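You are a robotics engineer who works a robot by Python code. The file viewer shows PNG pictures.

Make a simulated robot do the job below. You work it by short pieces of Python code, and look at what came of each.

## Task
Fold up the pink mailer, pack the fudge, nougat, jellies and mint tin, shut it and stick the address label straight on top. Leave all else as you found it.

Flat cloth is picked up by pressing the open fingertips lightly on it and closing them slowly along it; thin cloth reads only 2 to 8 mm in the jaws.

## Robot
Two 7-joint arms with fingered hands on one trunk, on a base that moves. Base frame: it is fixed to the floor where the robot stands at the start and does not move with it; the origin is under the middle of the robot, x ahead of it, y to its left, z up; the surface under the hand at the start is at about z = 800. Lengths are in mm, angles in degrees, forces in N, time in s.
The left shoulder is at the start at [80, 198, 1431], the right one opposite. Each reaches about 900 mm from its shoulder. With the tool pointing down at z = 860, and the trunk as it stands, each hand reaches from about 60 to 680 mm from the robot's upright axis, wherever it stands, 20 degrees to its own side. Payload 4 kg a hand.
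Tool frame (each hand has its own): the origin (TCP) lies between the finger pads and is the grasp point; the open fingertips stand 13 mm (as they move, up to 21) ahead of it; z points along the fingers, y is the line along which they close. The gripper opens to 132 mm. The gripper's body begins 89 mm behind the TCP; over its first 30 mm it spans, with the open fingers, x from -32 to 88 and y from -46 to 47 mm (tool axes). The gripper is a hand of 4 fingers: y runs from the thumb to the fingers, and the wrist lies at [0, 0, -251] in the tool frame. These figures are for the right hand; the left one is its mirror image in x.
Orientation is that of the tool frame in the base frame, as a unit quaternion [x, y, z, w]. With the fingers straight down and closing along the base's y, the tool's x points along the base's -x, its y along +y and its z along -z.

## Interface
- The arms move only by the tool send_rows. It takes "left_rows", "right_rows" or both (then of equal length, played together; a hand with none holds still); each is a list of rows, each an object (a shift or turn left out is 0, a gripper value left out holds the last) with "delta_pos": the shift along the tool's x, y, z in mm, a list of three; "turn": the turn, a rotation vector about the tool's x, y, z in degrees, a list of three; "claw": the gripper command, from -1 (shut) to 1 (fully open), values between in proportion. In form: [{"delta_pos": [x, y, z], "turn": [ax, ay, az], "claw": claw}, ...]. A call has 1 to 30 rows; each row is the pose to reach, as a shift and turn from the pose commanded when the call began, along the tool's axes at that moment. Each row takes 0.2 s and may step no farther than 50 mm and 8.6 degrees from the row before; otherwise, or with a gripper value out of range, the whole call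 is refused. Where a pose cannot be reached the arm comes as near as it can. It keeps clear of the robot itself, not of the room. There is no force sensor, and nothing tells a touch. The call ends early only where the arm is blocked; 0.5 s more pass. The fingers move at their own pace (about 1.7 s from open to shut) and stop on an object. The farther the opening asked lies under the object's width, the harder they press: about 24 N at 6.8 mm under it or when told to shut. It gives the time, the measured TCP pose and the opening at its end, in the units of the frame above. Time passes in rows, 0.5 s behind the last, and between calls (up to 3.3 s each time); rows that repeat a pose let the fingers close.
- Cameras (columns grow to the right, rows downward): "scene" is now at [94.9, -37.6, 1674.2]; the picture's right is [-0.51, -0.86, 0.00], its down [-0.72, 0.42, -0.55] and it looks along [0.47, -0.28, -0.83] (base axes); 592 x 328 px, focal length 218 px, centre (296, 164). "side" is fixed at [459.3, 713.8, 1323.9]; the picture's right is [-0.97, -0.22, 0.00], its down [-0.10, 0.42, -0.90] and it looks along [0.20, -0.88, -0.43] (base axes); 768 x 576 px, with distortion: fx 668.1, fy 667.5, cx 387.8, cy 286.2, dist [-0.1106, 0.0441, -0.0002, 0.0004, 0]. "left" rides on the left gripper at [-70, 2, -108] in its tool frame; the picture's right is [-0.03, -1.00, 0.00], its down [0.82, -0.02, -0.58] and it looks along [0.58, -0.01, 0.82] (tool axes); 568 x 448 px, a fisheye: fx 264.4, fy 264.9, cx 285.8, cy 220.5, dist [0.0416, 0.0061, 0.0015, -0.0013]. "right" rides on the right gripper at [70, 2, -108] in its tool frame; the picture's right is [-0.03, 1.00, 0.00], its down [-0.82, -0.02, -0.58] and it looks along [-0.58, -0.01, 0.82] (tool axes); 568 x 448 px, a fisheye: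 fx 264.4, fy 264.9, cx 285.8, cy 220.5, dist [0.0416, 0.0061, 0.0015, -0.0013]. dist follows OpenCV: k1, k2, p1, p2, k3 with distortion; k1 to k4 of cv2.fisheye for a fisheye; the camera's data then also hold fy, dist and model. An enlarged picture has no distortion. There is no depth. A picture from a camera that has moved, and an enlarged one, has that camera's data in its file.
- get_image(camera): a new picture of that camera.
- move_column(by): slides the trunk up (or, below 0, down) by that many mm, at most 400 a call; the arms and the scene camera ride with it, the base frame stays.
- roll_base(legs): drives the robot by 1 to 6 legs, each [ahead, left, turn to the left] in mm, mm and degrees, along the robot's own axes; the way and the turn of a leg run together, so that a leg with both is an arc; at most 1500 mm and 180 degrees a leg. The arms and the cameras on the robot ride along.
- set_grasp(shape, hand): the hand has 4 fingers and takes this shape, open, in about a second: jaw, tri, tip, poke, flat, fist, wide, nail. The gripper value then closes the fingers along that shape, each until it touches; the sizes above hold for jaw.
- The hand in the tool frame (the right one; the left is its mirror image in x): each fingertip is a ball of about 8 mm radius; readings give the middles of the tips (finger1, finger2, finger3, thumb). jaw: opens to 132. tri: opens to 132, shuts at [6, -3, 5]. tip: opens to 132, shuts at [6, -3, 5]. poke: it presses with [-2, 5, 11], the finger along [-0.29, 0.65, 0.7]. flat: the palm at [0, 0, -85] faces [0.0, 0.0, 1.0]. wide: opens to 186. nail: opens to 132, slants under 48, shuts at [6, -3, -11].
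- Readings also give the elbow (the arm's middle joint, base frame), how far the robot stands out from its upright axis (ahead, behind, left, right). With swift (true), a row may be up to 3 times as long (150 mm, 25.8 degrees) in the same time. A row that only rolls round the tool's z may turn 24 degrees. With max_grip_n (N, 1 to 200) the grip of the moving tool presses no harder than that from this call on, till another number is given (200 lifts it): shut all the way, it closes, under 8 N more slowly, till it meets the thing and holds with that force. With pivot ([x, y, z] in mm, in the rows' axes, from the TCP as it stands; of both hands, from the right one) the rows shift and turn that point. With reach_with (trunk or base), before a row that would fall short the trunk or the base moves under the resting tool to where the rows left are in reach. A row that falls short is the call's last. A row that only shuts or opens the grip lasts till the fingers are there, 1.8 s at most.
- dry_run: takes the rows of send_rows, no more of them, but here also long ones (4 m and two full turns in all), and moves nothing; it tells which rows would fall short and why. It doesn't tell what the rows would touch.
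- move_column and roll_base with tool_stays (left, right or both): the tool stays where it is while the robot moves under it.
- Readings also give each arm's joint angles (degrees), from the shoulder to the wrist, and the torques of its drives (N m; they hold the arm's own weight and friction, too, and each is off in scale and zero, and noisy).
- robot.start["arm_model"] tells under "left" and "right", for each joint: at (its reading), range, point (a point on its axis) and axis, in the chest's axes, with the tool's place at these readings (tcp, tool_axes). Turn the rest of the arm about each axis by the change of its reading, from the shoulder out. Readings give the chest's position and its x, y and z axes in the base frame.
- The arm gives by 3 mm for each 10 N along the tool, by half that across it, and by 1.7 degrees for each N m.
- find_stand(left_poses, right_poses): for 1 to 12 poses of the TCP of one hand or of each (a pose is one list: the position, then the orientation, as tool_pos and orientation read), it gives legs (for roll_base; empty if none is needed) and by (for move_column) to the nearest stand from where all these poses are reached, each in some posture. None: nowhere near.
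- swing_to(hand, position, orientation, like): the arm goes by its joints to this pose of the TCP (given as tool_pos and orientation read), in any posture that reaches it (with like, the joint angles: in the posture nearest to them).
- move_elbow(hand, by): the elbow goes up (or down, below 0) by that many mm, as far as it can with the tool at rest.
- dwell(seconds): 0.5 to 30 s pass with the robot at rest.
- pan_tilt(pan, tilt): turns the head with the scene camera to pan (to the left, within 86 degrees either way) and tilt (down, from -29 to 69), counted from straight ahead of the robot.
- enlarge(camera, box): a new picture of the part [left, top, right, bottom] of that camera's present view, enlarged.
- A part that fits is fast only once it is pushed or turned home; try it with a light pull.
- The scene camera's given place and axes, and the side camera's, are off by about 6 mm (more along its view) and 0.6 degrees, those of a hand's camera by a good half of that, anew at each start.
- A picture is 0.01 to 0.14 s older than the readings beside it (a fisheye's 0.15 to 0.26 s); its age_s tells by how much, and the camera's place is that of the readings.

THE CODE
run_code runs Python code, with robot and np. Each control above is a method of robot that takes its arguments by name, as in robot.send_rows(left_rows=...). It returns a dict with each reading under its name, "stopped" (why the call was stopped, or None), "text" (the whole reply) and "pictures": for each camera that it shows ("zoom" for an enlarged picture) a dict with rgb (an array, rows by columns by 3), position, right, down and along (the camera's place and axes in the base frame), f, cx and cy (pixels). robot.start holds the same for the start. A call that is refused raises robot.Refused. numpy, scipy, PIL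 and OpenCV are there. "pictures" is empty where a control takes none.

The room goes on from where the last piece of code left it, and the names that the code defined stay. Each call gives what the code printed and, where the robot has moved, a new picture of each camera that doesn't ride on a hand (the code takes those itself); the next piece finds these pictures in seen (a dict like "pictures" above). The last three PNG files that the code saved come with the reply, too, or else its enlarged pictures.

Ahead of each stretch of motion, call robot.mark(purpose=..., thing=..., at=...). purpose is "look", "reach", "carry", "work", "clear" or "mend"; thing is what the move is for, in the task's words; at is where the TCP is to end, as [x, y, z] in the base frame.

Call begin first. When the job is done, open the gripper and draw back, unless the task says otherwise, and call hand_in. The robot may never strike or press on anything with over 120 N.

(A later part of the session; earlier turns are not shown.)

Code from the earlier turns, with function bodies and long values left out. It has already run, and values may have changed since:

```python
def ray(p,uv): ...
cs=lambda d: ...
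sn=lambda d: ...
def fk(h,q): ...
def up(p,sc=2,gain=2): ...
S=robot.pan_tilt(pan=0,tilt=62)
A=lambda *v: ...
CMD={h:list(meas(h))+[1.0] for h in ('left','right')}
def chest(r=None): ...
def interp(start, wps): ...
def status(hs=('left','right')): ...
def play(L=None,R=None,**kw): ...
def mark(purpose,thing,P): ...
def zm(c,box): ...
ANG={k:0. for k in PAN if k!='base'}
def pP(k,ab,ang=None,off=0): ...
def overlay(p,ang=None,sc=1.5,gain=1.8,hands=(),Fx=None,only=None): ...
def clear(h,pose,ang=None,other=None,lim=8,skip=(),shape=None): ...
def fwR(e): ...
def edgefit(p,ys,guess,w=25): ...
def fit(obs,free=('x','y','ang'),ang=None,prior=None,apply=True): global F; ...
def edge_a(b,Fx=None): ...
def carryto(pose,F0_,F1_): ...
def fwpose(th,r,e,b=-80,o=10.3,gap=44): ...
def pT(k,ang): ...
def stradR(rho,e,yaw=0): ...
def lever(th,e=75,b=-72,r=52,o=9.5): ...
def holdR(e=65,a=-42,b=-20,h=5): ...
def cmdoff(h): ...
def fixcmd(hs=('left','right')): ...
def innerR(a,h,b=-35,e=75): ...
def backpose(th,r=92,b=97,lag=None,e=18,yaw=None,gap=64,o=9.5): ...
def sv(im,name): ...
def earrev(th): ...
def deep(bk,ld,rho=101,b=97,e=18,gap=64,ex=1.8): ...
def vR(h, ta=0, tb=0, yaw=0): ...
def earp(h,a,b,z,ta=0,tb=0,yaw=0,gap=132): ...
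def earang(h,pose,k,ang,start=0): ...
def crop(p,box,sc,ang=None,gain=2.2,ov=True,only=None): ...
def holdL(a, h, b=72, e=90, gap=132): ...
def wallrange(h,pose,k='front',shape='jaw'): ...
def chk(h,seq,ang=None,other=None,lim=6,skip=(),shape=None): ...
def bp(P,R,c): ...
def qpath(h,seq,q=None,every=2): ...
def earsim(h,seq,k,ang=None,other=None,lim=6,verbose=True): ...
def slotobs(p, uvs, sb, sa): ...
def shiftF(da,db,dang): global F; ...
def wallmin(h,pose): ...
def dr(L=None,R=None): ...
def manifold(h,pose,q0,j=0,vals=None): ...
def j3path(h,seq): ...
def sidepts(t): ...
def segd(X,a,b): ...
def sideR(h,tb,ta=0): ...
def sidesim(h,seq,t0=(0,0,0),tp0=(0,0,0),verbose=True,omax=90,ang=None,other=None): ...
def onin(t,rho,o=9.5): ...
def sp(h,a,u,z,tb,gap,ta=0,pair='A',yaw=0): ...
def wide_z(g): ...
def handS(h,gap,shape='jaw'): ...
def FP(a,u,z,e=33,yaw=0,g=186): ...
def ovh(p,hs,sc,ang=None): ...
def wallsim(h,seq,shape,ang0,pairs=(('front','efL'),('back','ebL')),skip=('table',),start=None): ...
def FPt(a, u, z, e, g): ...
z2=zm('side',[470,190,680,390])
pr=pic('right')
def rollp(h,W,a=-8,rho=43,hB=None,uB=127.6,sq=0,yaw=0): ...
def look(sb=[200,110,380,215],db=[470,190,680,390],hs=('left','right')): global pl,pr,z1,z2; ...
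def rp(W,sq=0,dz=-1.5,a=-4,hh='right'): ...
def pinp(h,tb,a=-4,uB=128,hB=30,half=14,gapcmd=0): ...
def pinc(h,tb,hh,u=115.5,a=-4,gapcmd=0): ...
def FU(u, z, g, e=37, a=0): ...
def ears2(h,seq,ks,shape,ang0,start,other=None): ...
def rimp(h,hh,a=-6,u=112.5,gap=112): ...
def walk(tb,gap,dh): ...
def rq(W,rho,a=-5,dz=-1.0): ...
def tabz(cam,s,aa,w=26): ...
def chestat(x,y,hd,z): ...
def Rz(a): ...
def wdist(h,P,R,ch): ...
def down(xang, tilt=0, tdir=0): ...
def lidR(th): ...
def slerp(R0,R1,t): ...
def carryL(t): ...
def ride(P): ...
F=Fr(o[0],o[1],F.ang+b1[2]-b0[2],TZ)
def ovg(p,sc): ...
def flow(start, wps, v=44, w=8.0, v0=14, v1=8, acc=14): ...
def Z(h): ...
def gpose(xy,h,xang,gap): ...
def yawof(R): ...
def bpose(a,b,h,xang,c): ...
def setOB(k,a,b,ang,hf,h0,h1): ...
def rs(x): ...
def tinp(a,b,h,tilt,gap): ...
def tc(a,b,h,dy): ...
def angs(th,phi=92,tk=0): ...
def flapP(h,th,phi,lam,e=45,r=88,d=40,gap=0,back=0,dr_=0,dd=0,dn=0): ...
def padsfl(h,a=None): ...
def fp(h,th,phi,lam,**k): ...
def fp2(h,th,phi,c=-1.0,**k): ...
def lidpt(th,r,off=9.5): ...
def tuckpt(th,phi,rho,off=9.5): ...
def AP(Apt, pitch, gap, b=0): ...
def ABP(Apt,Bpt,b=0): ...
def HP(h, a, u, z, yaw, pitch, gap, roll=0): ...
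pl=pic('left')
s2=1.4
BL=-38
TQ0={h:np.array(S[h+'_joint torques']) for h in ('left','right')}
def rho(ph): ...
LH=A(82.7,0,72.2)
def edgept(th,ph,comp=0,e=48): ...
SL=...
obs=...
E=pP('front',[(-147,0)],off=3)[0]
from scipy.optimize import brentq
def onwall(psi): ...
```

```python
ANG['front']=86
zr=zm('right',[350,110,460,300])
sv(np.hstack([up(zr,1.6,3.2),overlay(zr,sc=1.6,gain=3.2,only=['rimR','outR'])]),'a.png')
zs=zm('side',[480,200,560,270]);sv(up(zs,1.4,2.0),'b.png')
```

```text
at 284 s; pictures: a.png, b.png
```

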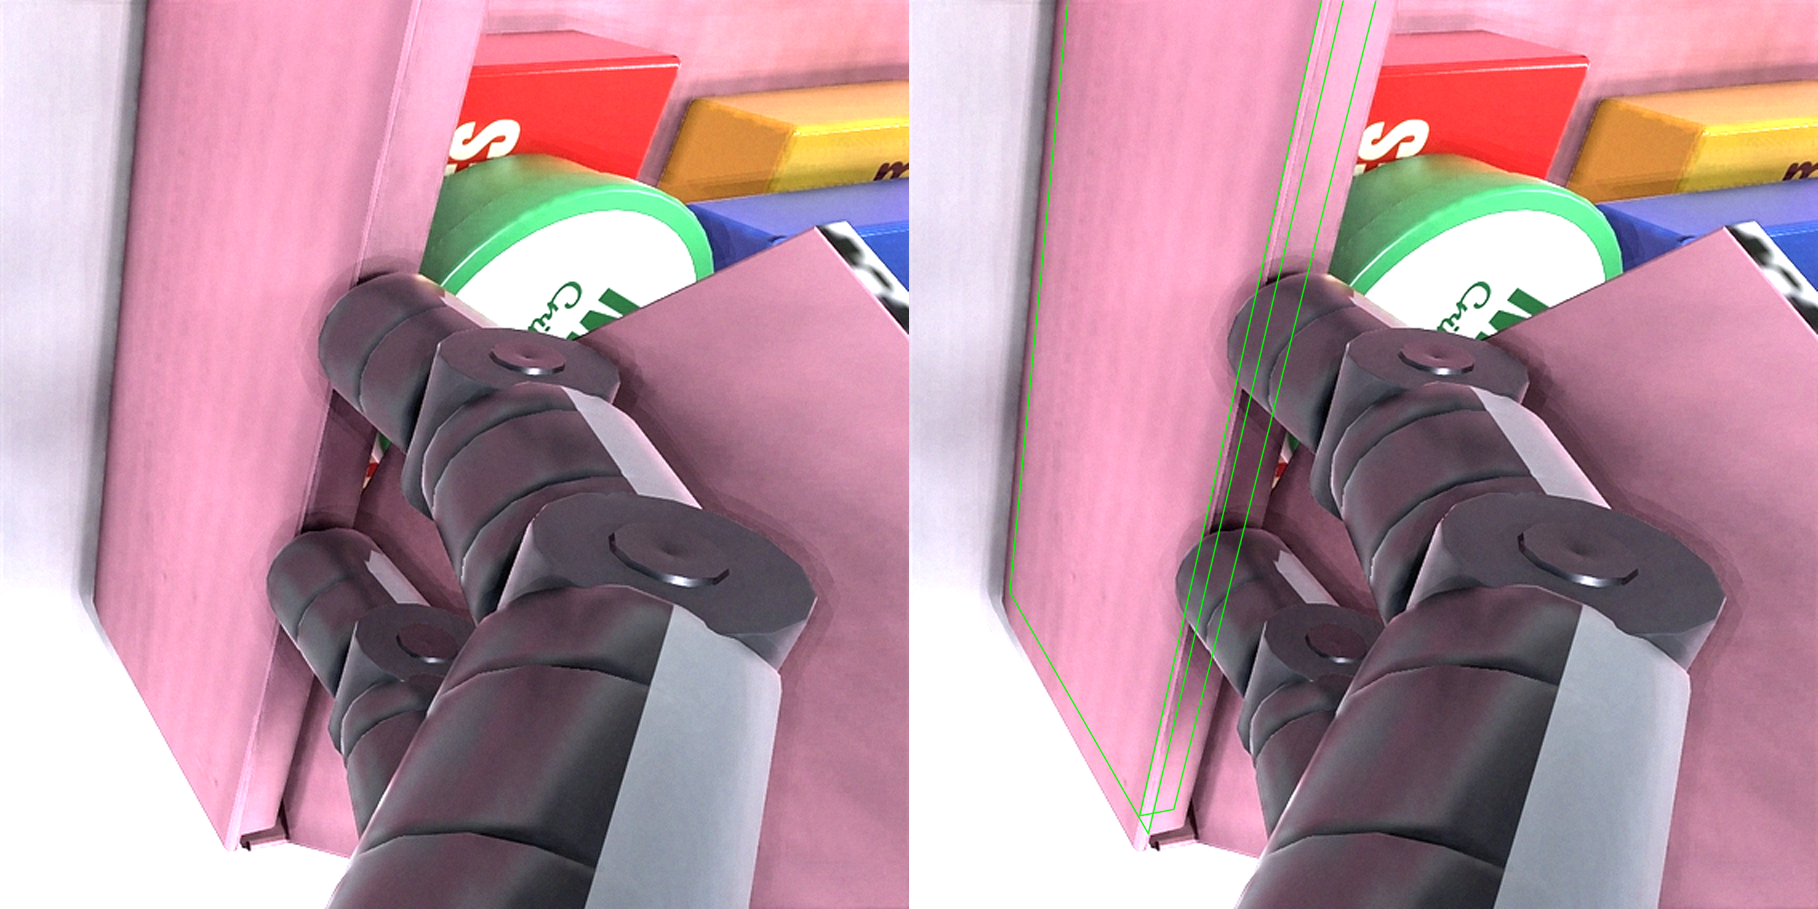

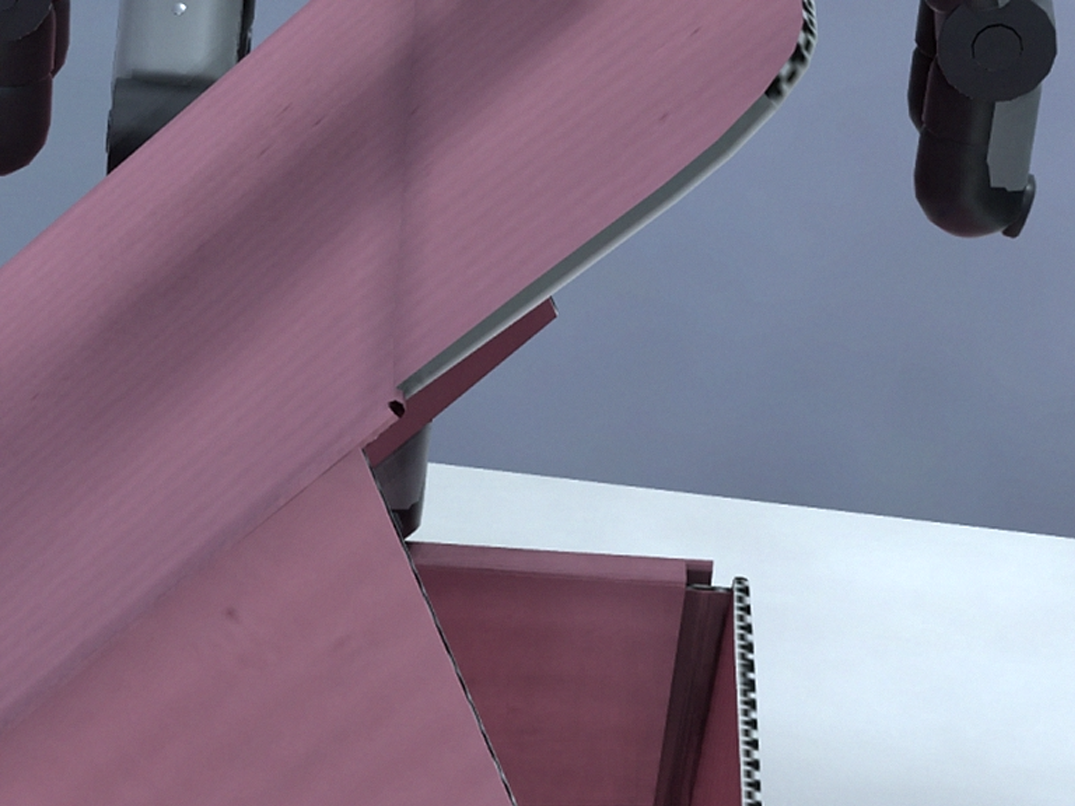

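```python
E=pP('front',[(-147,0)],off=3)[0];print(E)
def rho2(psi): return 55.5-0.14*max(0,psi-105)
W=[AP(A(-94,0,210),0,120,BL),AP(A(-82,0,235),0,120,BL),AP(A(-66,0,237),0,120,BL),AP(tuckpt(46,1.3,57,off=11),0,120,BL)]
W+=[AP(tuckpt(th,2,56.5,off=10),p,120,BL) for th,p in [(53,2),(62,5),(71,9),(80,13),(87,15.5)]]
SA=flow(CMD['left'],W,v=32,v0=12,v1=12,acc=12)
SB=[];AN=[]
for psi in (97,105,113,120,127,133,138):
    th,ph,_=onwall(psi);SB.append(AP(tuckpt(th,ph,rho2(psi)),16,120,BL));AN.append(angs(th,89,ph))
print(len(SA));chk('left',SA[:6],other=tuple(CMD['right']),lim=3)
for p,a in zip(SB,AN): print(F.l(p[0]).round(),clear('left',p,a,other=tuple(CMD['right']),lim=12))
qpath('left',SA+SB);print(dr(L=SA+SB))
print([ (F.l(p[0]+p[1]@A(0,68,5))).round().tolist() for p in SA+SB])
```

```text
[-82.91417747   0.          71.72363083]
9
3 [  7. -38. 224.] {'tuck': (-6.9, '+tip')}
4 [-15. -38. 205.] {'tuck': (2.4, '+m')}
[-60. -38. 101.] {'tuck': (0.0, '+tip')}
[-59. -38.  96.] {'tuck': (-0.0, '+tip')}
[-57. -38.  91.] {'tuck': (0.0, '+tip')}
[-54. -38.  88.] {'tuck': (0.0, '+tip')}
[-50. -38.  85.] {'lid': (11.5, '-tip'), 'tuck': (-0.0, '+tip')}
[-47. -38.  85.] {'lid': (9.5, '-tip'), 'tuck': (0.0, '+tip')}
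[-43. -38.  85.] {'lid': (8.8, '-tip'), 'tuck': (0.0, '+tip')}
left q min [ -41.  -18.   60.   26.   26. -151.  -95.] max [ -30.    7.   81.   60.   62. -114.  -78.] end [ -39.  -15.   60.   58.   26. -114.  -95.] worst 0.0
every row is in reach
[[-98.0, -38.0, 189.0], [-93.0, -38.0, 215.0], [-76.0, -38.0, 236.0], [-61.0, -38.0, 219.0], [-83.0, -38.0, 196.0], [-100.0, -38.0, 169.0], [-114.0, -38.0, 138.0], [-121.0, -38.0, 109.0], [-123.0, -38.0, 91.0], [-124.0, -38.0, 78.0], [-123.0, -38.0, 72.0], [-121.0, -38.0, 68.0], [-118.0, -38.0, 64.0], [-114.0, -38.0, 62.0], [-111.0, -38.0, 61.0], [-107.0, -38.0, 61.0]]
at 284 s; pictures: scene, side
```

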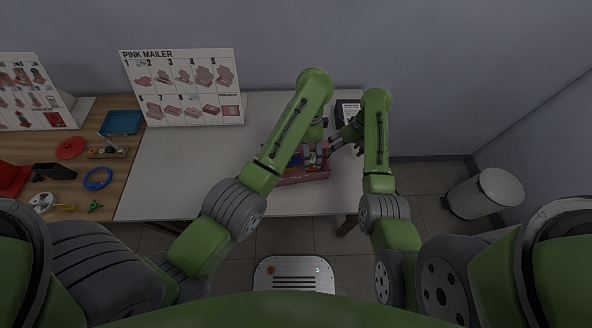

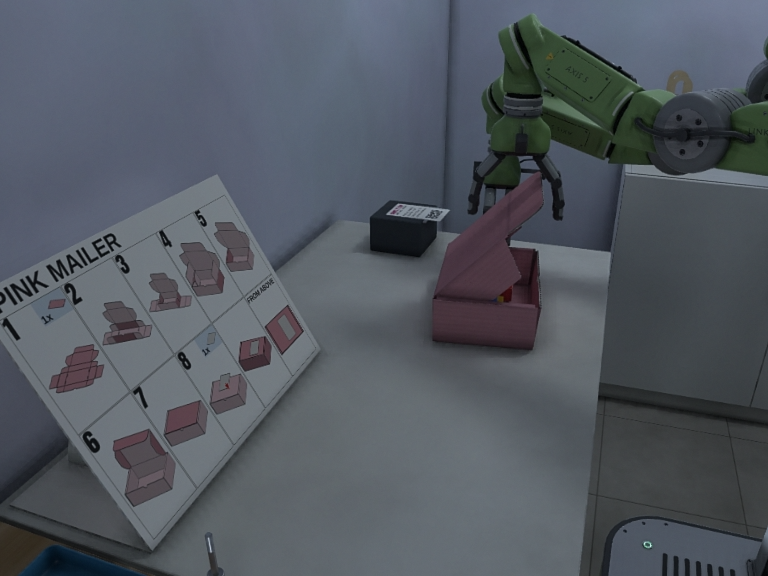

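```python
SA=[AP(A(a,0,z),0,120,BL) for a,z in [(-100,188),(-96,211),(-88,231),(-76,241),(-63,239),(-57,230)]]
SA+=[AP(tuckpt(th,2,r,off=10),p,120,BL) for th,r,p in [(47.5,53,0.5),(53,53.5,2),(60.5,54,4.5),(68.5,54.5,8),(76.5,55,11.5),(83,55.5,14),(88,55.5,16)]]
chk('left',SA[:6],lim=4)
SR=[(CMD['right'][0]+F.R@A(0,1.5,0),CMD['right'][1],CMD['right'][2])]
mark('work','mailer (lower the lid, bend the tuck flap over the front wall)',SB[-1][0])
ok=play(SA+SB,SR);status();ANG.update(AN[-1]);look([220,95,380,210],[400,160,620,360])
```

```text
NOTE ["left joints allow a turn about the tool's z of: [80.0, -270.0]", "right joints allow a turn about the tool's z of: [240.0, -130.0]"]
left tcp [-44.8 -38.7  86.8] err [-1.8 -0.7  1.8] rot err [-0.1  1.  -0.1] gap 122.2 q [-39.2, -16.4, 64.9, 54.1, 26.0, -113.4, -95.3]
    tips [[-115.0, -20.1, 64.0], [-114.8, -57.0, 63.9], [22.9, -56.6, 99.9], [22.7, -21.7, 100.0]] 
    tool [[-18.5, 73.8, 3.9], [18.4, 73.5, 4.1], [17.8, -68.8, 4.9], [-17.1, -68.6, 4.6]] tq [2.57, 9.09, 15.79, 5.26, -0.99, 0.3, 0.07]
right tcp [  -2.1 -181.3   73.6] err [ 3.5 -0.1 11.1] rot err [ 2.4 -0.3  0. ] gap 111.4 q [3.8, 4.1, 37.6, 63.6, 62.4, -136.8, -48.6]
    tips [[-19.4, -118.1, 79.0], [16.9, -117.4, 80.2], [15.9, -243.2, 55.2], [-20.2, -243.1, 56.4]] 
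    tool [[17.8, 63.0, 6.0], [-18.5, 64.2, 5.2], [-18.5, -64.1, 7.0], [17.5, -64.1, 5.6]] tq [-0.23, 3.91, 2.24, 0.45, -2.32, -0.93, -0.02]
clock 288.5 chest [28.4, -230.0, 1342.2]
at 288 s; pictures: scene, side, o1.png, o2.png, o3.png
```

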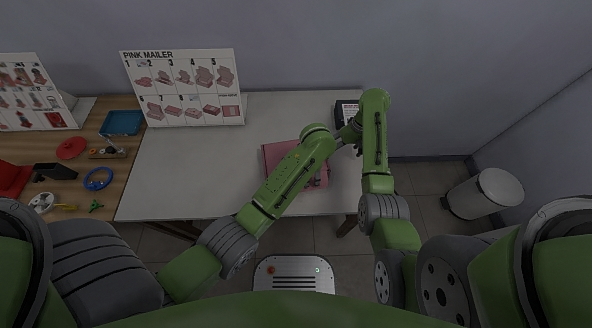

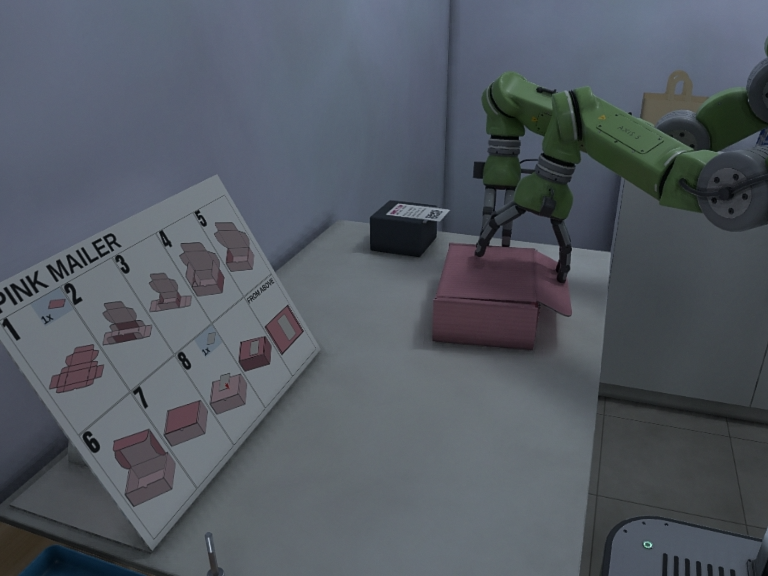

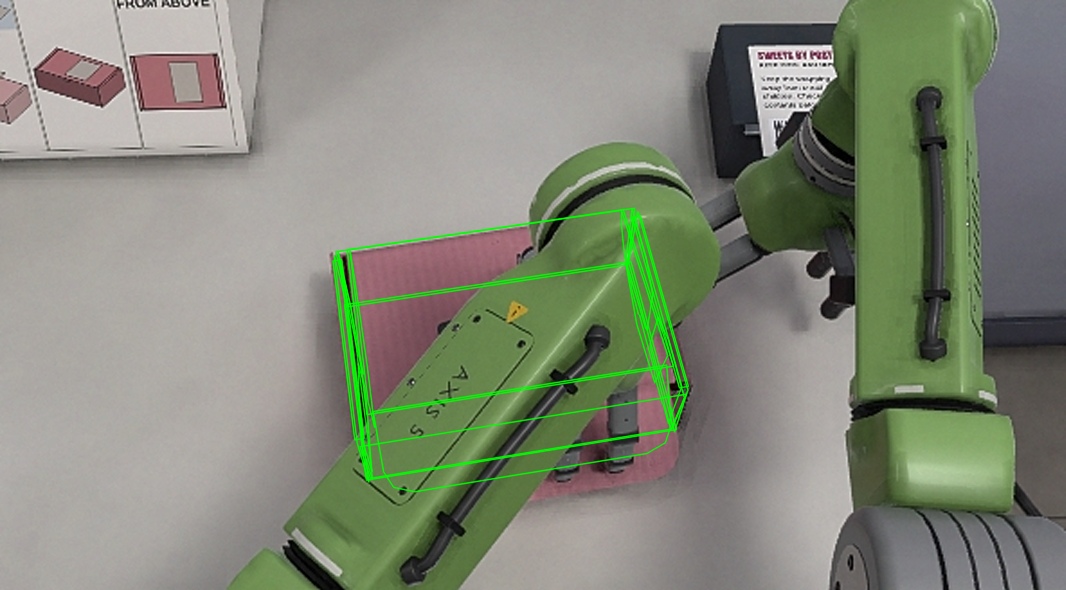

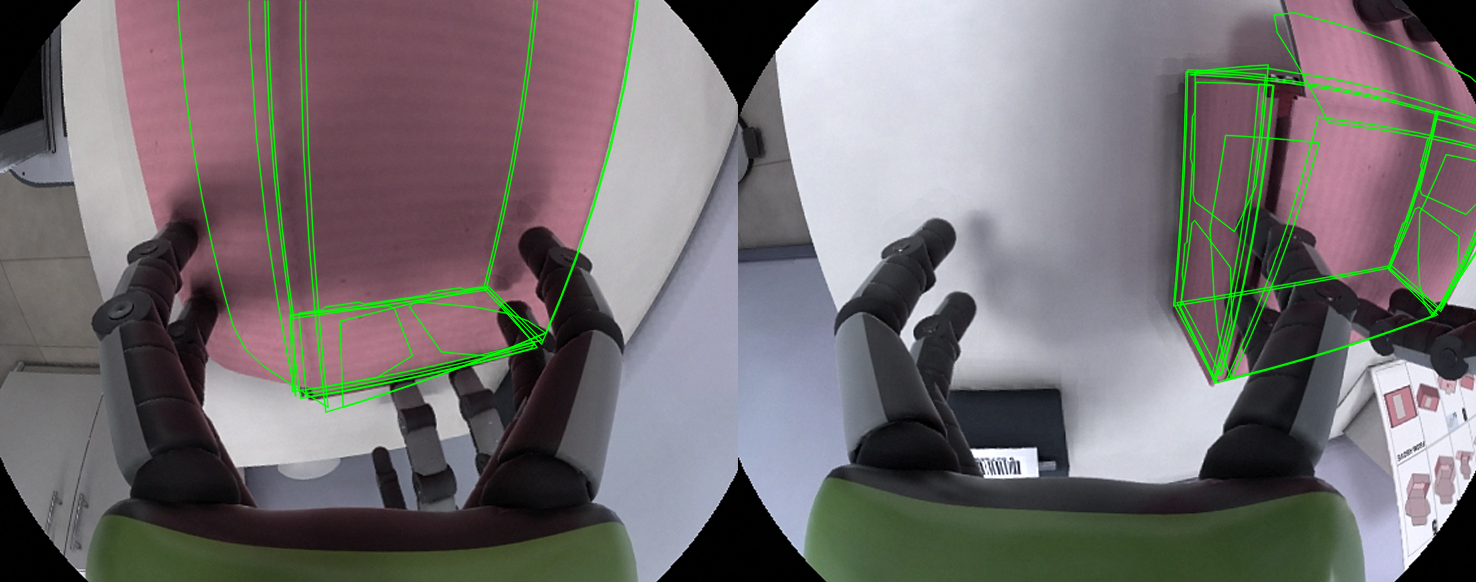

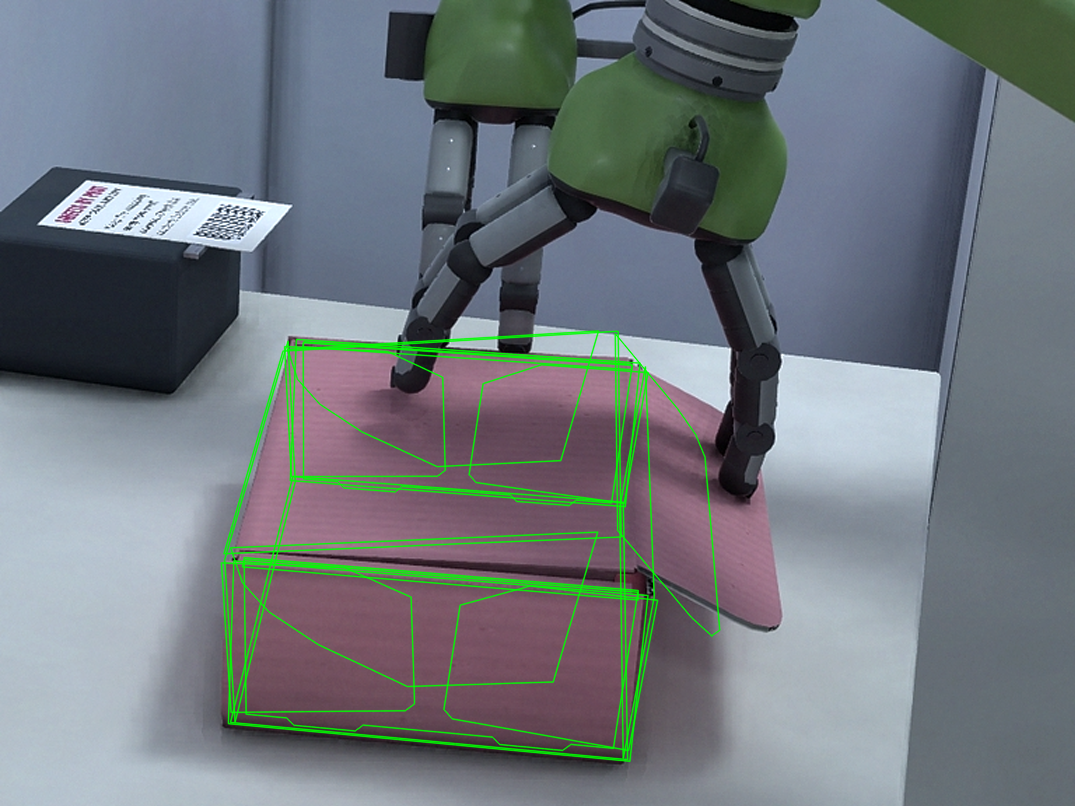

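```python
za=zm('side',[425,235,585,355]);sv(up(za,1.9,1.9),'a.png')
zb=zm('right',[350,0,500,130]);sv(up(zb,1.5,2.0),'b.png')
zc=zm('side',[515,260,585,325]);sv(up(zc,1.4,2.2),'c.png')
```

```text
at 288 s; pictures: a.png, b.png, c.png
```

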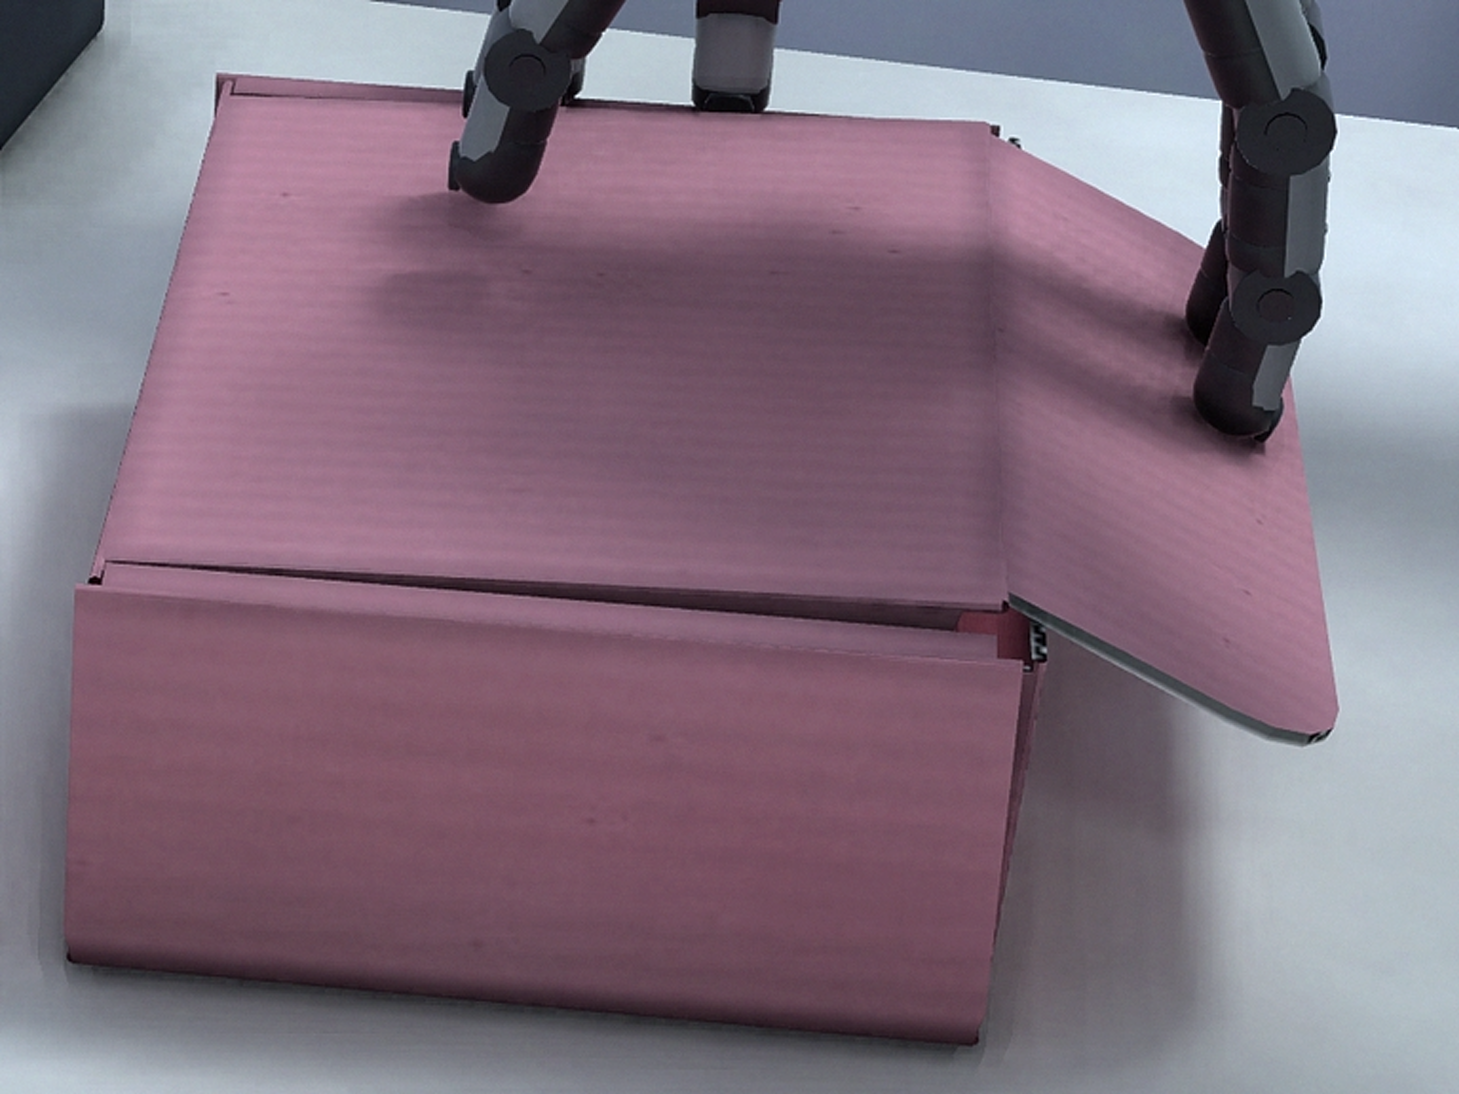

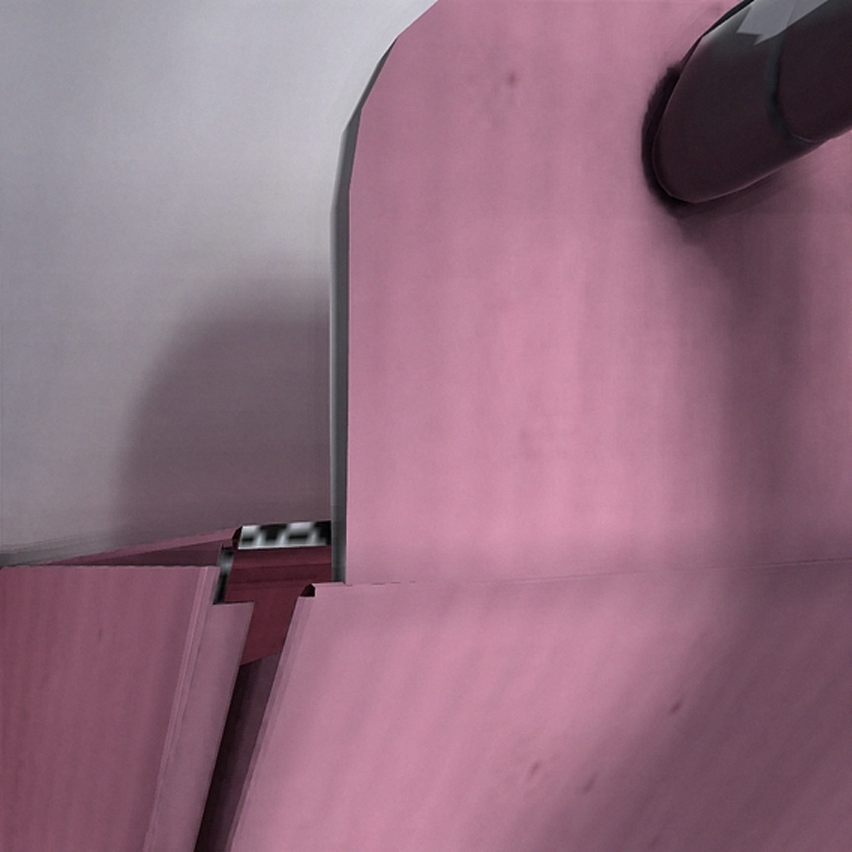

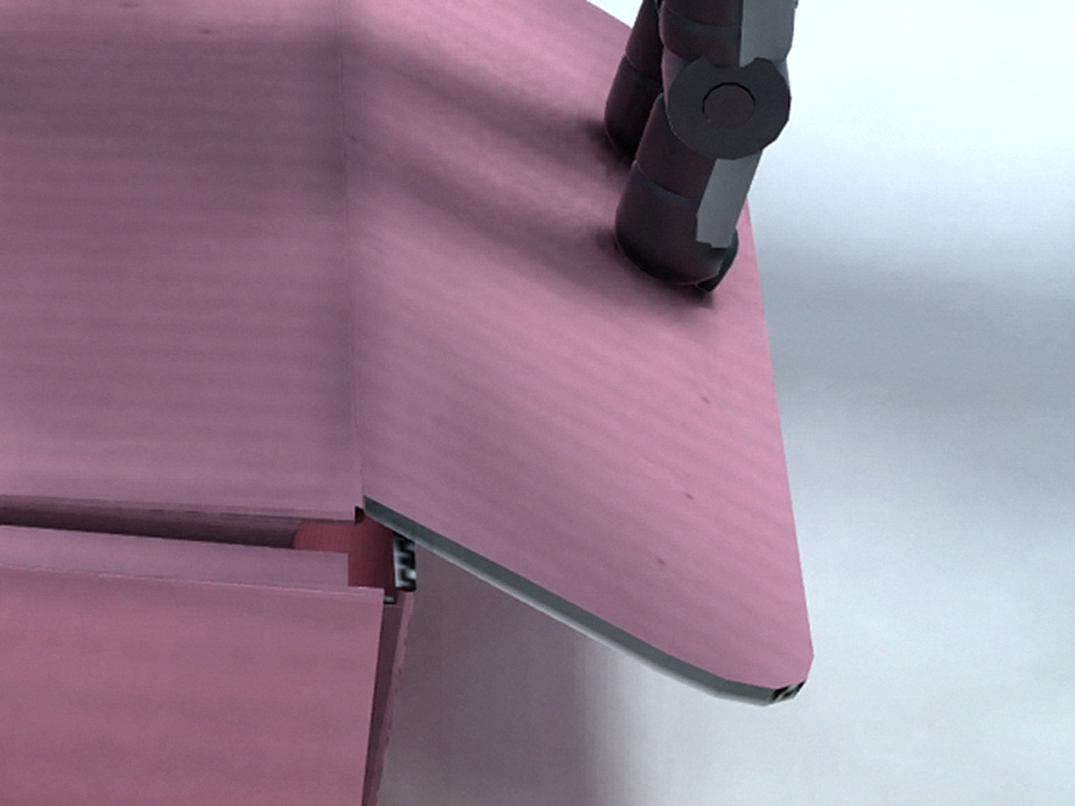

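```python
sa=1.9
obs=[(za,A(66,960)/sa,'outL',(77.5,118),3),(za,A(978,1043)/sa,'outL',(-77.5,118),3),(za,A(1023,661)/sa,'outL',(-77.5,189.5),3),(za,A(77,585)/sa,'outL',(77.5,189.5),3),
(za,A(218,74)/sa,'outR',(77.5,-189.5),3),(za,A(997,127)/sa,'outR',(-77.5,-189.5),1.5),
(za,A(1046,658)/sa,'front',(-147,115),3),(za,A(1015,139)/sa,'front',(-147,-115),1.5),(za,A(93,577)/sa,'back',(147.5,115),1.5),
(za,A(1009,593)/sa,'tuck',(297.5,102),3),(za,A(1003,600)/sa,'lid',(297.5,106.5),3),(za,A(1338,712)/sa,'tuck',(362,83),3),(za,A(1328,730)/sa,'tuck',(356,97),3),(za,A(1270,723)/sa,'tuck',(343,102),3),
(zb,A(345,583)/1.5,'tuck',(297.5,-102),3),(zb,A(241,526)/1.5,'front',(-147,-115),3),(zb,A(361,108)/1.5,'tuck',(343,-102),3),(zb,A(396,38)/1.5,'tuck',(356,-97),3),(zb,A(219,567)/1.5,'outR',(-77.5,-189.5),0),(zb,A(254,602)/1.5,'rimR',(-74,-196),3)]
ANG.update(lid=88,tuck=28,back=89)
fit(obs,free=('x','y','ang','back','front','lid','tuck'))
print('theta',ANG['lid']+ANG['back']-90, pP('tuck',[(362,0),(297.5,0)],off=1.5).round(1),pP('front',[(-147,0)],off=3).round(1),pP('lid',[(147.5,0)],off=1.5).round(1))
status()
sv(overlay(za,sc=1.9,only=['lid','tuck','front','back','outL','rimL','rimR']),'a.png');sv(overlay(zb,sc=1.5,only=['lid','tuck','front','outR','rimR']),'b.png');sv(overlay(pl,sc=1.8,only=['lid','tuck']),'c.png')
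```

```text
{'x': 525.8, 'y': -298.3, 'ang': 2.6, 'back': 91.6, 'front': 86.7, 'lid': 86.4, 'tuck': 27.2} resid mm [0.8 0.8 1.7 1.5 0.5 0.9 1.5 1.1 1.6 0.8 0.7 1.5 1.6 3.4 1.9 1.5 7.7 6.3
 0.1 1. ]
theta 87.96545425319226 [[-133.8    0.    50.4]
 [ -75.4    0.    77.8]] [[-82.    0.   71.8]] [[74.5  0.  72.5]]
left tcp [-48.1 -39.1  86.8] err [-1.8 -0.7  1.8] rot err [-0.1  1.  -0.1] gap 122.2 q [-39.2, -16.4, 64.9, 54.1, 26.0, -113.4, -95.3]
    tips [[-118.3, -20.1, 64.0], [-118.2, -57.0, 63.9], [19.5, -57.4, 99.9], [19.5, -22.5, 100.0]] 
    tool [[-18.5, 73.8, 3.9], [18.4, 73.5, 4.1], [17.8, -68.8, 4.9], [-17.1, -68.6, 4.6]] tq [2.57, 9.09, 15.79, 5.26, -0.99, 0.3, 0.07]
right tcp [  -6.3 -181.9   73.6] err [ 3.5 -0.1 11.1] rot err [ 2.4 -0.3  0. ] gap 111.4 q [3.8, 4.1, 37.6, 63.6, 62.4, -136.8, -48.6]
    tips [[-23.1, -118.6, 79.0], [13.2, -118.1, 80.2], [11.4, -244.0, 55.2], [-24.6, -243.7, 56.4]] 
    tool [[17.8, 63.0, 6.0], [-18.5, 64.2, 5.2], [-18.5, -64.1, 7.0], [17.5, -64.1, 5.6]] tq [-0.23, 3.91, 2.24, 0.45, -2.32, -0.93, -0.02]
clock 288.5 chest [28.4, -230.0, 1342.2]
at 288 s; pictures: a.png, b.png, c.png
```

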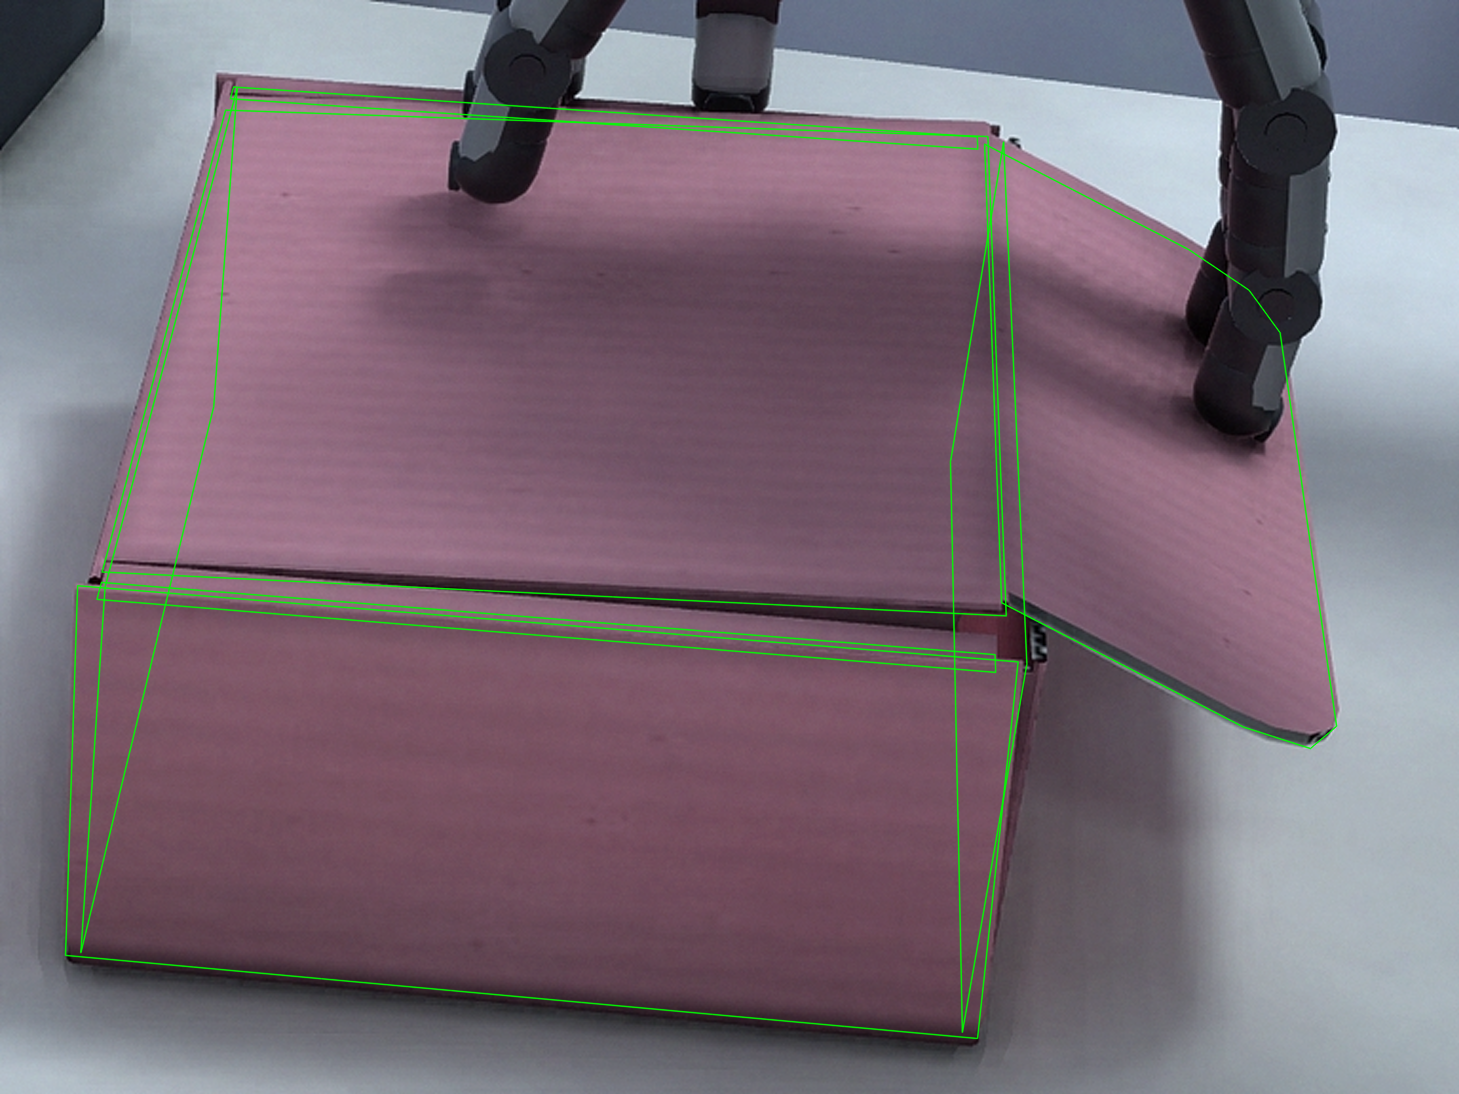

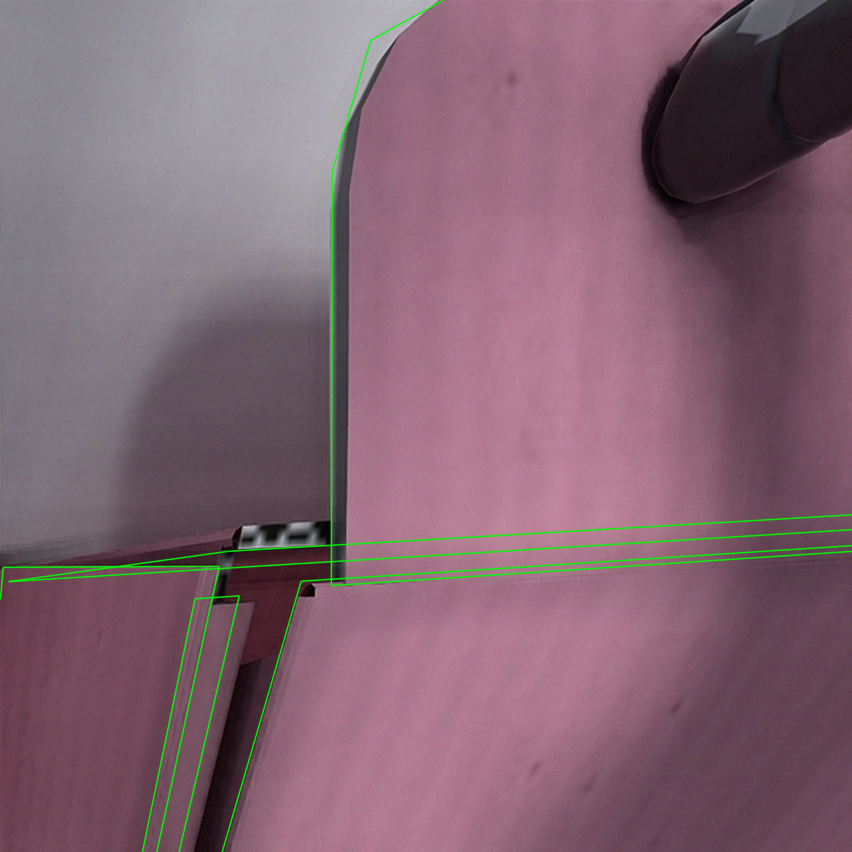

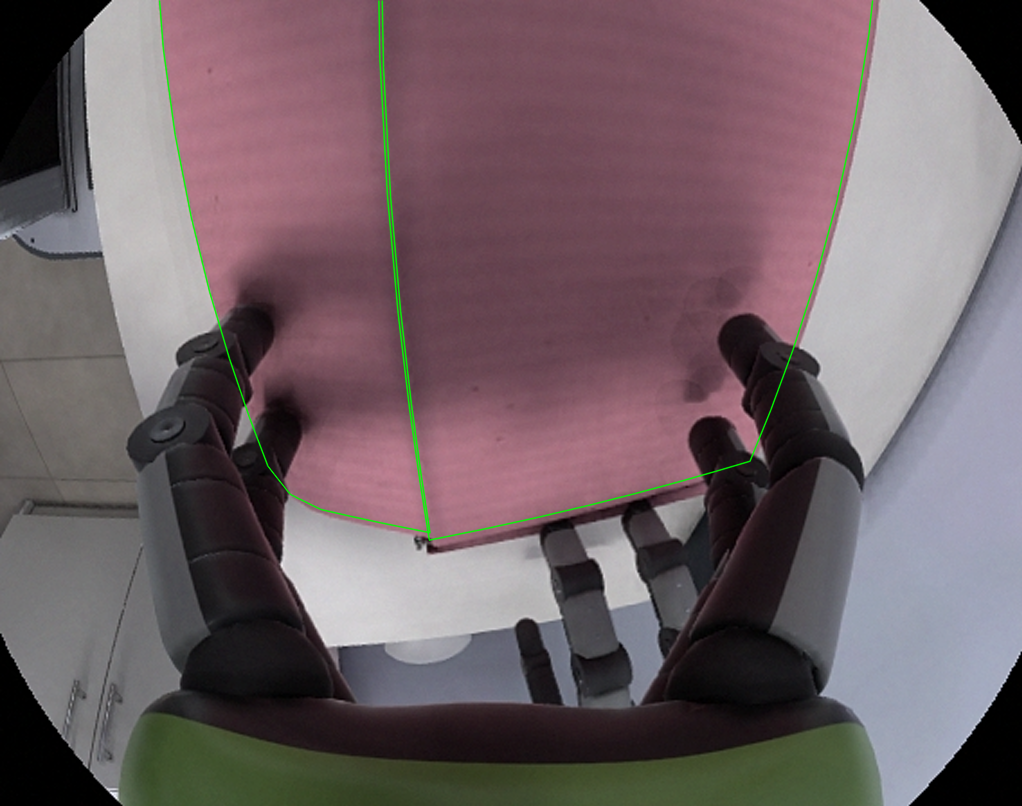

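```python
def Jac(h,q,Pw):
    cp,cR=chest();p,Rc,pts,axs=fk(h,np.array(q));pts=pts@cR.T+cp;axs=axs@cR.T
    return np.cross(axs,Pw-pts)/1000,axs,pts
qR=S['right_joint angles'];tR=np.array(S['right_joint torques'])-TQ0['right']
PR=F.w(A(-5,-118,73));Jv,Jw,_=Jac('right',qR,PR)
f=np.linalg.lstsq(Jv,tR,rcond=None)[0];print('R force on box',(F.R.T@f).round(1),'res',(Jv@f-tR).round(2))
# gravity model for the left arm from unloaded readings
D=[([-28.6,-8.7,72.0,57.6,56.2,-148.5,-94.3],[-0.27,10.44,17.1,4.95,0.15,-0.14,0.05]),([-30.0,5.5,75.8,31.6,61.0,-148.8,-79.8],[-0.23,11.74,17.49,5.22,0.21,-0.01,-0.04]),
([-33.9,-7.2,78.6,39.8,57.8,-144.9,-79.1],[-0.14,11.43,18.03,5.07,0.14,-0.14,0.06]),([-31.9,-2.0,74.8,37.5,56.3,-143.0,-82.6],[-0.25,11.5,18.36,5.74,0.08,-0.1,-0.02])]
def Gm(h,q):
    cp,cR=chest();p,Rc,pts,axs=fk(h,np.array(q));pts=pts@cR.T+cp;axs=axs@cR.T;p=cR@p+cp;zt=(cR@Rc)[:,2]
    C=[((pts[2]+pts[3])/2,3),((pts[3]+pts[5])/2,5),(p-150*zt,7),(pts[3],3)]
    M=np.zeros((7,len(C)))
    for i,(c,n) in enumerate(C): M[:n,i]=(np.cross(axs[:n],c-pts[:n])/1000)@A(0,0,9.81)
    return M
DR=[([8.6,-29.5,12.6,98.3,101.0,-41.1,-167.8],[0.41,2.28,4.92,4.95,0.96,0.04,0.01]),([2.9,1.7,41.4,64.9,63.5,-141.5,-44.6],[0.64,14.21,9.37,4.55,0.25,0.14,-0.03])]
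X=np.vstack([Gm('left',q) for q,t in D]+[Gm('right',q) for q,t in DR]);Y=np.concatenate([t for q,t in D+DR])
MG=np.linalg.lstsq(X,Y,rcond=None)[0];print(MG.round(2),(X@MG-Y).reshape(-1,7).round(2))
OFFL=-(X@MG-Y).reshape(-1,7)[:4].mean(0)
def forceL(P):
    q=S['left_joint angles'];t=np.array(S['left_joint torques'])-Gm('left',q)@MG-OFFL;Jv,Jw,_=Jac('left',q,P)
    w=A(1,.5,.5,1,2,2,2);f=np.linalg.lstsq(Jv*w[:,None],t*w,rcond=None)[0];print('L force on box',(F.R.T@f).round(1),'res',(Jv@f-t).round(2))
forceL(F.w(A(-115,-38,57)));print(Jac('left',S['left_joint angles'],F.w(A(-115,-38,57)))[0].round(2))
```

```text
R force on box [ -5.4   1.3 -14.7] res [ 0.28  1.32 -0.74 -1.17  1.18 -0.82 -0.35]
[-2.09  0.94  1.23  4.58] [[ 0.28  2.58 -2.94 -0.1  -0.22  0.15 -0.05]
 [ 0.25  3.54 -2.96 -0.29 -0.21  0.01  0.04]
 [ 0.16  2.15 -3.5  -0.1  -0.14  0.14 -0.06]
 [ 0.27  2.82 -3.79 -0.75 -0.08  0.1   0.02]
 [-0.41 -0.88  0.25  1.   -0.26  0.06 -0.01]
 [-0.64 -1.06  3.54  0.45 -0.09 -0.03  0.03]]
L force on box [ 7.  -0.9 -5.7] res [-0.87 -0.07  0.33 -0.1  -0.34  0.01 -0.  ]
[[ 0.3   0.28  0.  ]
 [ 0.33 -0.36  0.41]
 [ 0.22 -0.24  0.45]
 [ 0.16 -0.18  0.3 ]
 [-0.19 -0.18 -0.  ]
 [ 0.03 -0.26 -0.  ]
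 [ 0.   -0.07 -0.  ]]
at 288 s; pictures: none, as the robot has not moved
```

```python
b0=ANG['back'];E=pP('front',[(-147,0)],off=3)[0]
cb=F.l(CMD['left'][0]+CMD['left'][1]@A(0,68,5));print('cmd ball',cb.round(1))
BL=cb[1];SL=[];AN=[]
for psi,bk,r,pit,g,df,lift in [(120,90.5,45,17.5,118,(8.3,-3),0),(126,89.5,44.7,19.5,116,(9,-2.8),0),(132,88.5,44.3,21.5,113,(10,-2.5),0),(137.5,88,44,23.5,110,(10.7,-2),0.2),(142,87.5,43.7,25.5,108,(11.3,-1.5),0.6),(146,87,43.4,27,106,(11.8,-1),1.0)]:
    ANG['back']=bk;th,ph,_=onwall(psi);th-=lift;ph=psi-th
    B=tuckpt(th,ph,r,off=6.5);SL.append(AP(B+A(df[0],0,df[1]),pit,g,BL));AN.append(angs(th,89,ph));print(round(th,1),round(ph,1),B.round(1))
ANG['back']=b0
SR=interp(CMD['right'],[(CMD['right'][0]+F.R@A(-1,0.5,-6),CMD['right'][1],CMD['right'][2],3)])
SL=[tuple(CMD['left'])]+SL
qpath('left',SL);print(dr(SL,SR));print(clear('left',SL[-1],AN[-1],other=SR[-1],lim=12))
```

```text
cmd ball [-110.3  -38.    61.4]
87.8 32.2 [-116.2    0.    61.3]
87.0 39.0 [-112.7    0.    59.4]
85.8 46.2 [-108.5    0.    58.7]
84.3 53.2 [-104.8    0.    59.2]
82.5 59.5 [-101.1    0.    61.6]
80.3 65.7 [-97.3   0.   65.5]
left q min [ -43.  -20.   62.   55.   12. -112.  -96.] max [ -39.  -16.   64.   61.   25. -105.  -96.] end [ -43.  -20.   62.   61.   12. -105.  -96.] worst 0.0
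every row is in reach
{'front': (-4.1, '+tip'), 'tuck': (-6.9, '+d')}
at 288 s; pictures: scene, side
```

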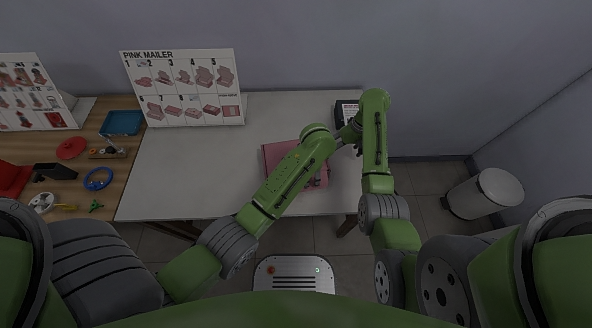

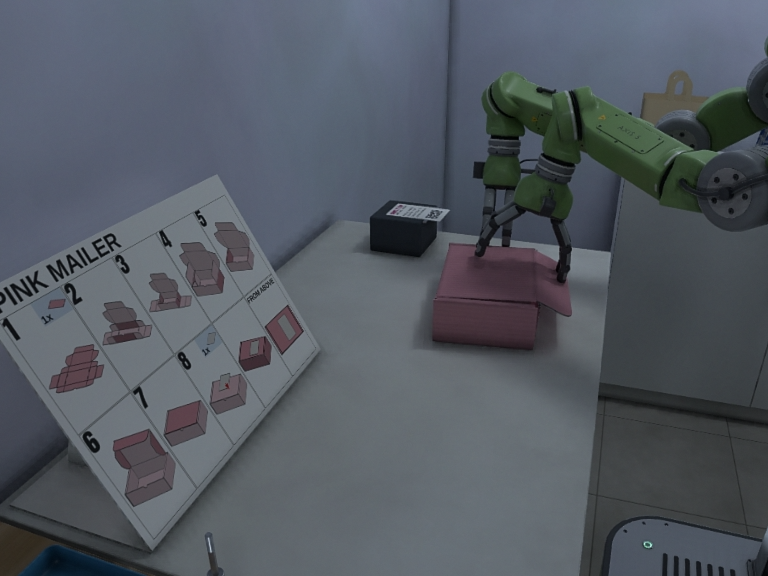

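```python
SL=[];AN=[]
for psi,bk,r,pit,g,df,lift in [(120,90.5,45,17.5,120,(8.3,-3),0),(126,89.5,44.7,19.5,116,(9,-2.8),0),(132,88.5,44.3,21.5,116,(10,-2.5),0),(137.5,88,44,23.5,111,(10.7,-2),0.2),(142,87.5,43.7,25.5,111,(11.3,-1.5),0.6),(146,87,43.4,27,106,(11.8,-1),1.0)]:
    ANG['back']=bk;th,ph,_=onwall(psi);th-=lift;ph=psi-th
    B=tuckpt(th,ph,r,off=6.5);SL.append(AP(B+A(df[0],0,df[1]),pit,g,BL));AN.append(angs(th,89,ph))
SL=[tuple(CMD['left'])]+SL
mark('work','mailer (fold the tuck flap)',SL[-1][0])
ok=play(SL,SR);status();ANG.update(AN[-1]);forceL(F.w(A(-95,-38,62)))
look([220,95,380,210],[400,160,620,360])
za=zm('side',[425,235,585,355]);zb=zm('right',[350,0,500,130])
sv(up(za,1.9,1.9),'a.png');sv(up(zb,1.5,2.0),'b.png');sv(np.hstack([overlay(pl,sc=1.3),overlay(pr,sc=1.3)]),'c.png')
```

```text
NOTE ["left joints allow a turn about the tool's z of: [70.0, -270.0]", "right joints allow a turn about the tool's z of: [240.0, -130.0]"]
left tcp [-33.3 -37.7  96.8] err [0.1 0.4 0.2] rot err [ 0.2  0.3 -0.5] gap 106.9 q [-42.9, -20.2, 62.6, 61.0, 12.2, -105.2, -96.1]
    tips [[-89.7, -19.3, 64.0], [-92.6, -55.2, 64.0], [23.1, -55.9, 119.5], [24.2, -20.3, 119.5]] 
    tool [[-17.7, 65.3, 4.0], [18.2, 67.5, 2.7], [17.7, -60.8, 5.1], [-18.0, -61.4, 5.5]] tq [-0.15, 8.28, 16.44, 5.59, -0.27, 0.26, 0.12]
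right tcp [  -4.5 -182.3   72.5] err [ 6.3 -1.  16. ] rot err [ 3.2 -1.2 -0.5] gap 112.8 q [4.3, 4.1, 37.1, 64.1, 62.4, -135.5, -49.4]
    tips [[-21.4, -116.3, 80.4], [15.4, -118.8, 80.3], [12.9, -244.2, 53.5], [-23.1, -243.6, 54.2]] 
    tool [[18.4, 65.9, 4.7], [-18.5, 64.2, 5.2], [-18.5, -64.1, 7.0], [17.5, -64.1, 5.6]] tq [-0.96, -2.36, -1.01, -1.88, -2.59, -1.92, -0.34]
clock 290.4 chest [29.2, -228.6, 1343.0]
L force on box [ 1.3 -1.2 -1.5] res [-0.01 -0.19 -0.    0.05 -0.01  0.02 -0.02]
at 290 s; pictures: scene, side, a.png, b.png, c.png
```

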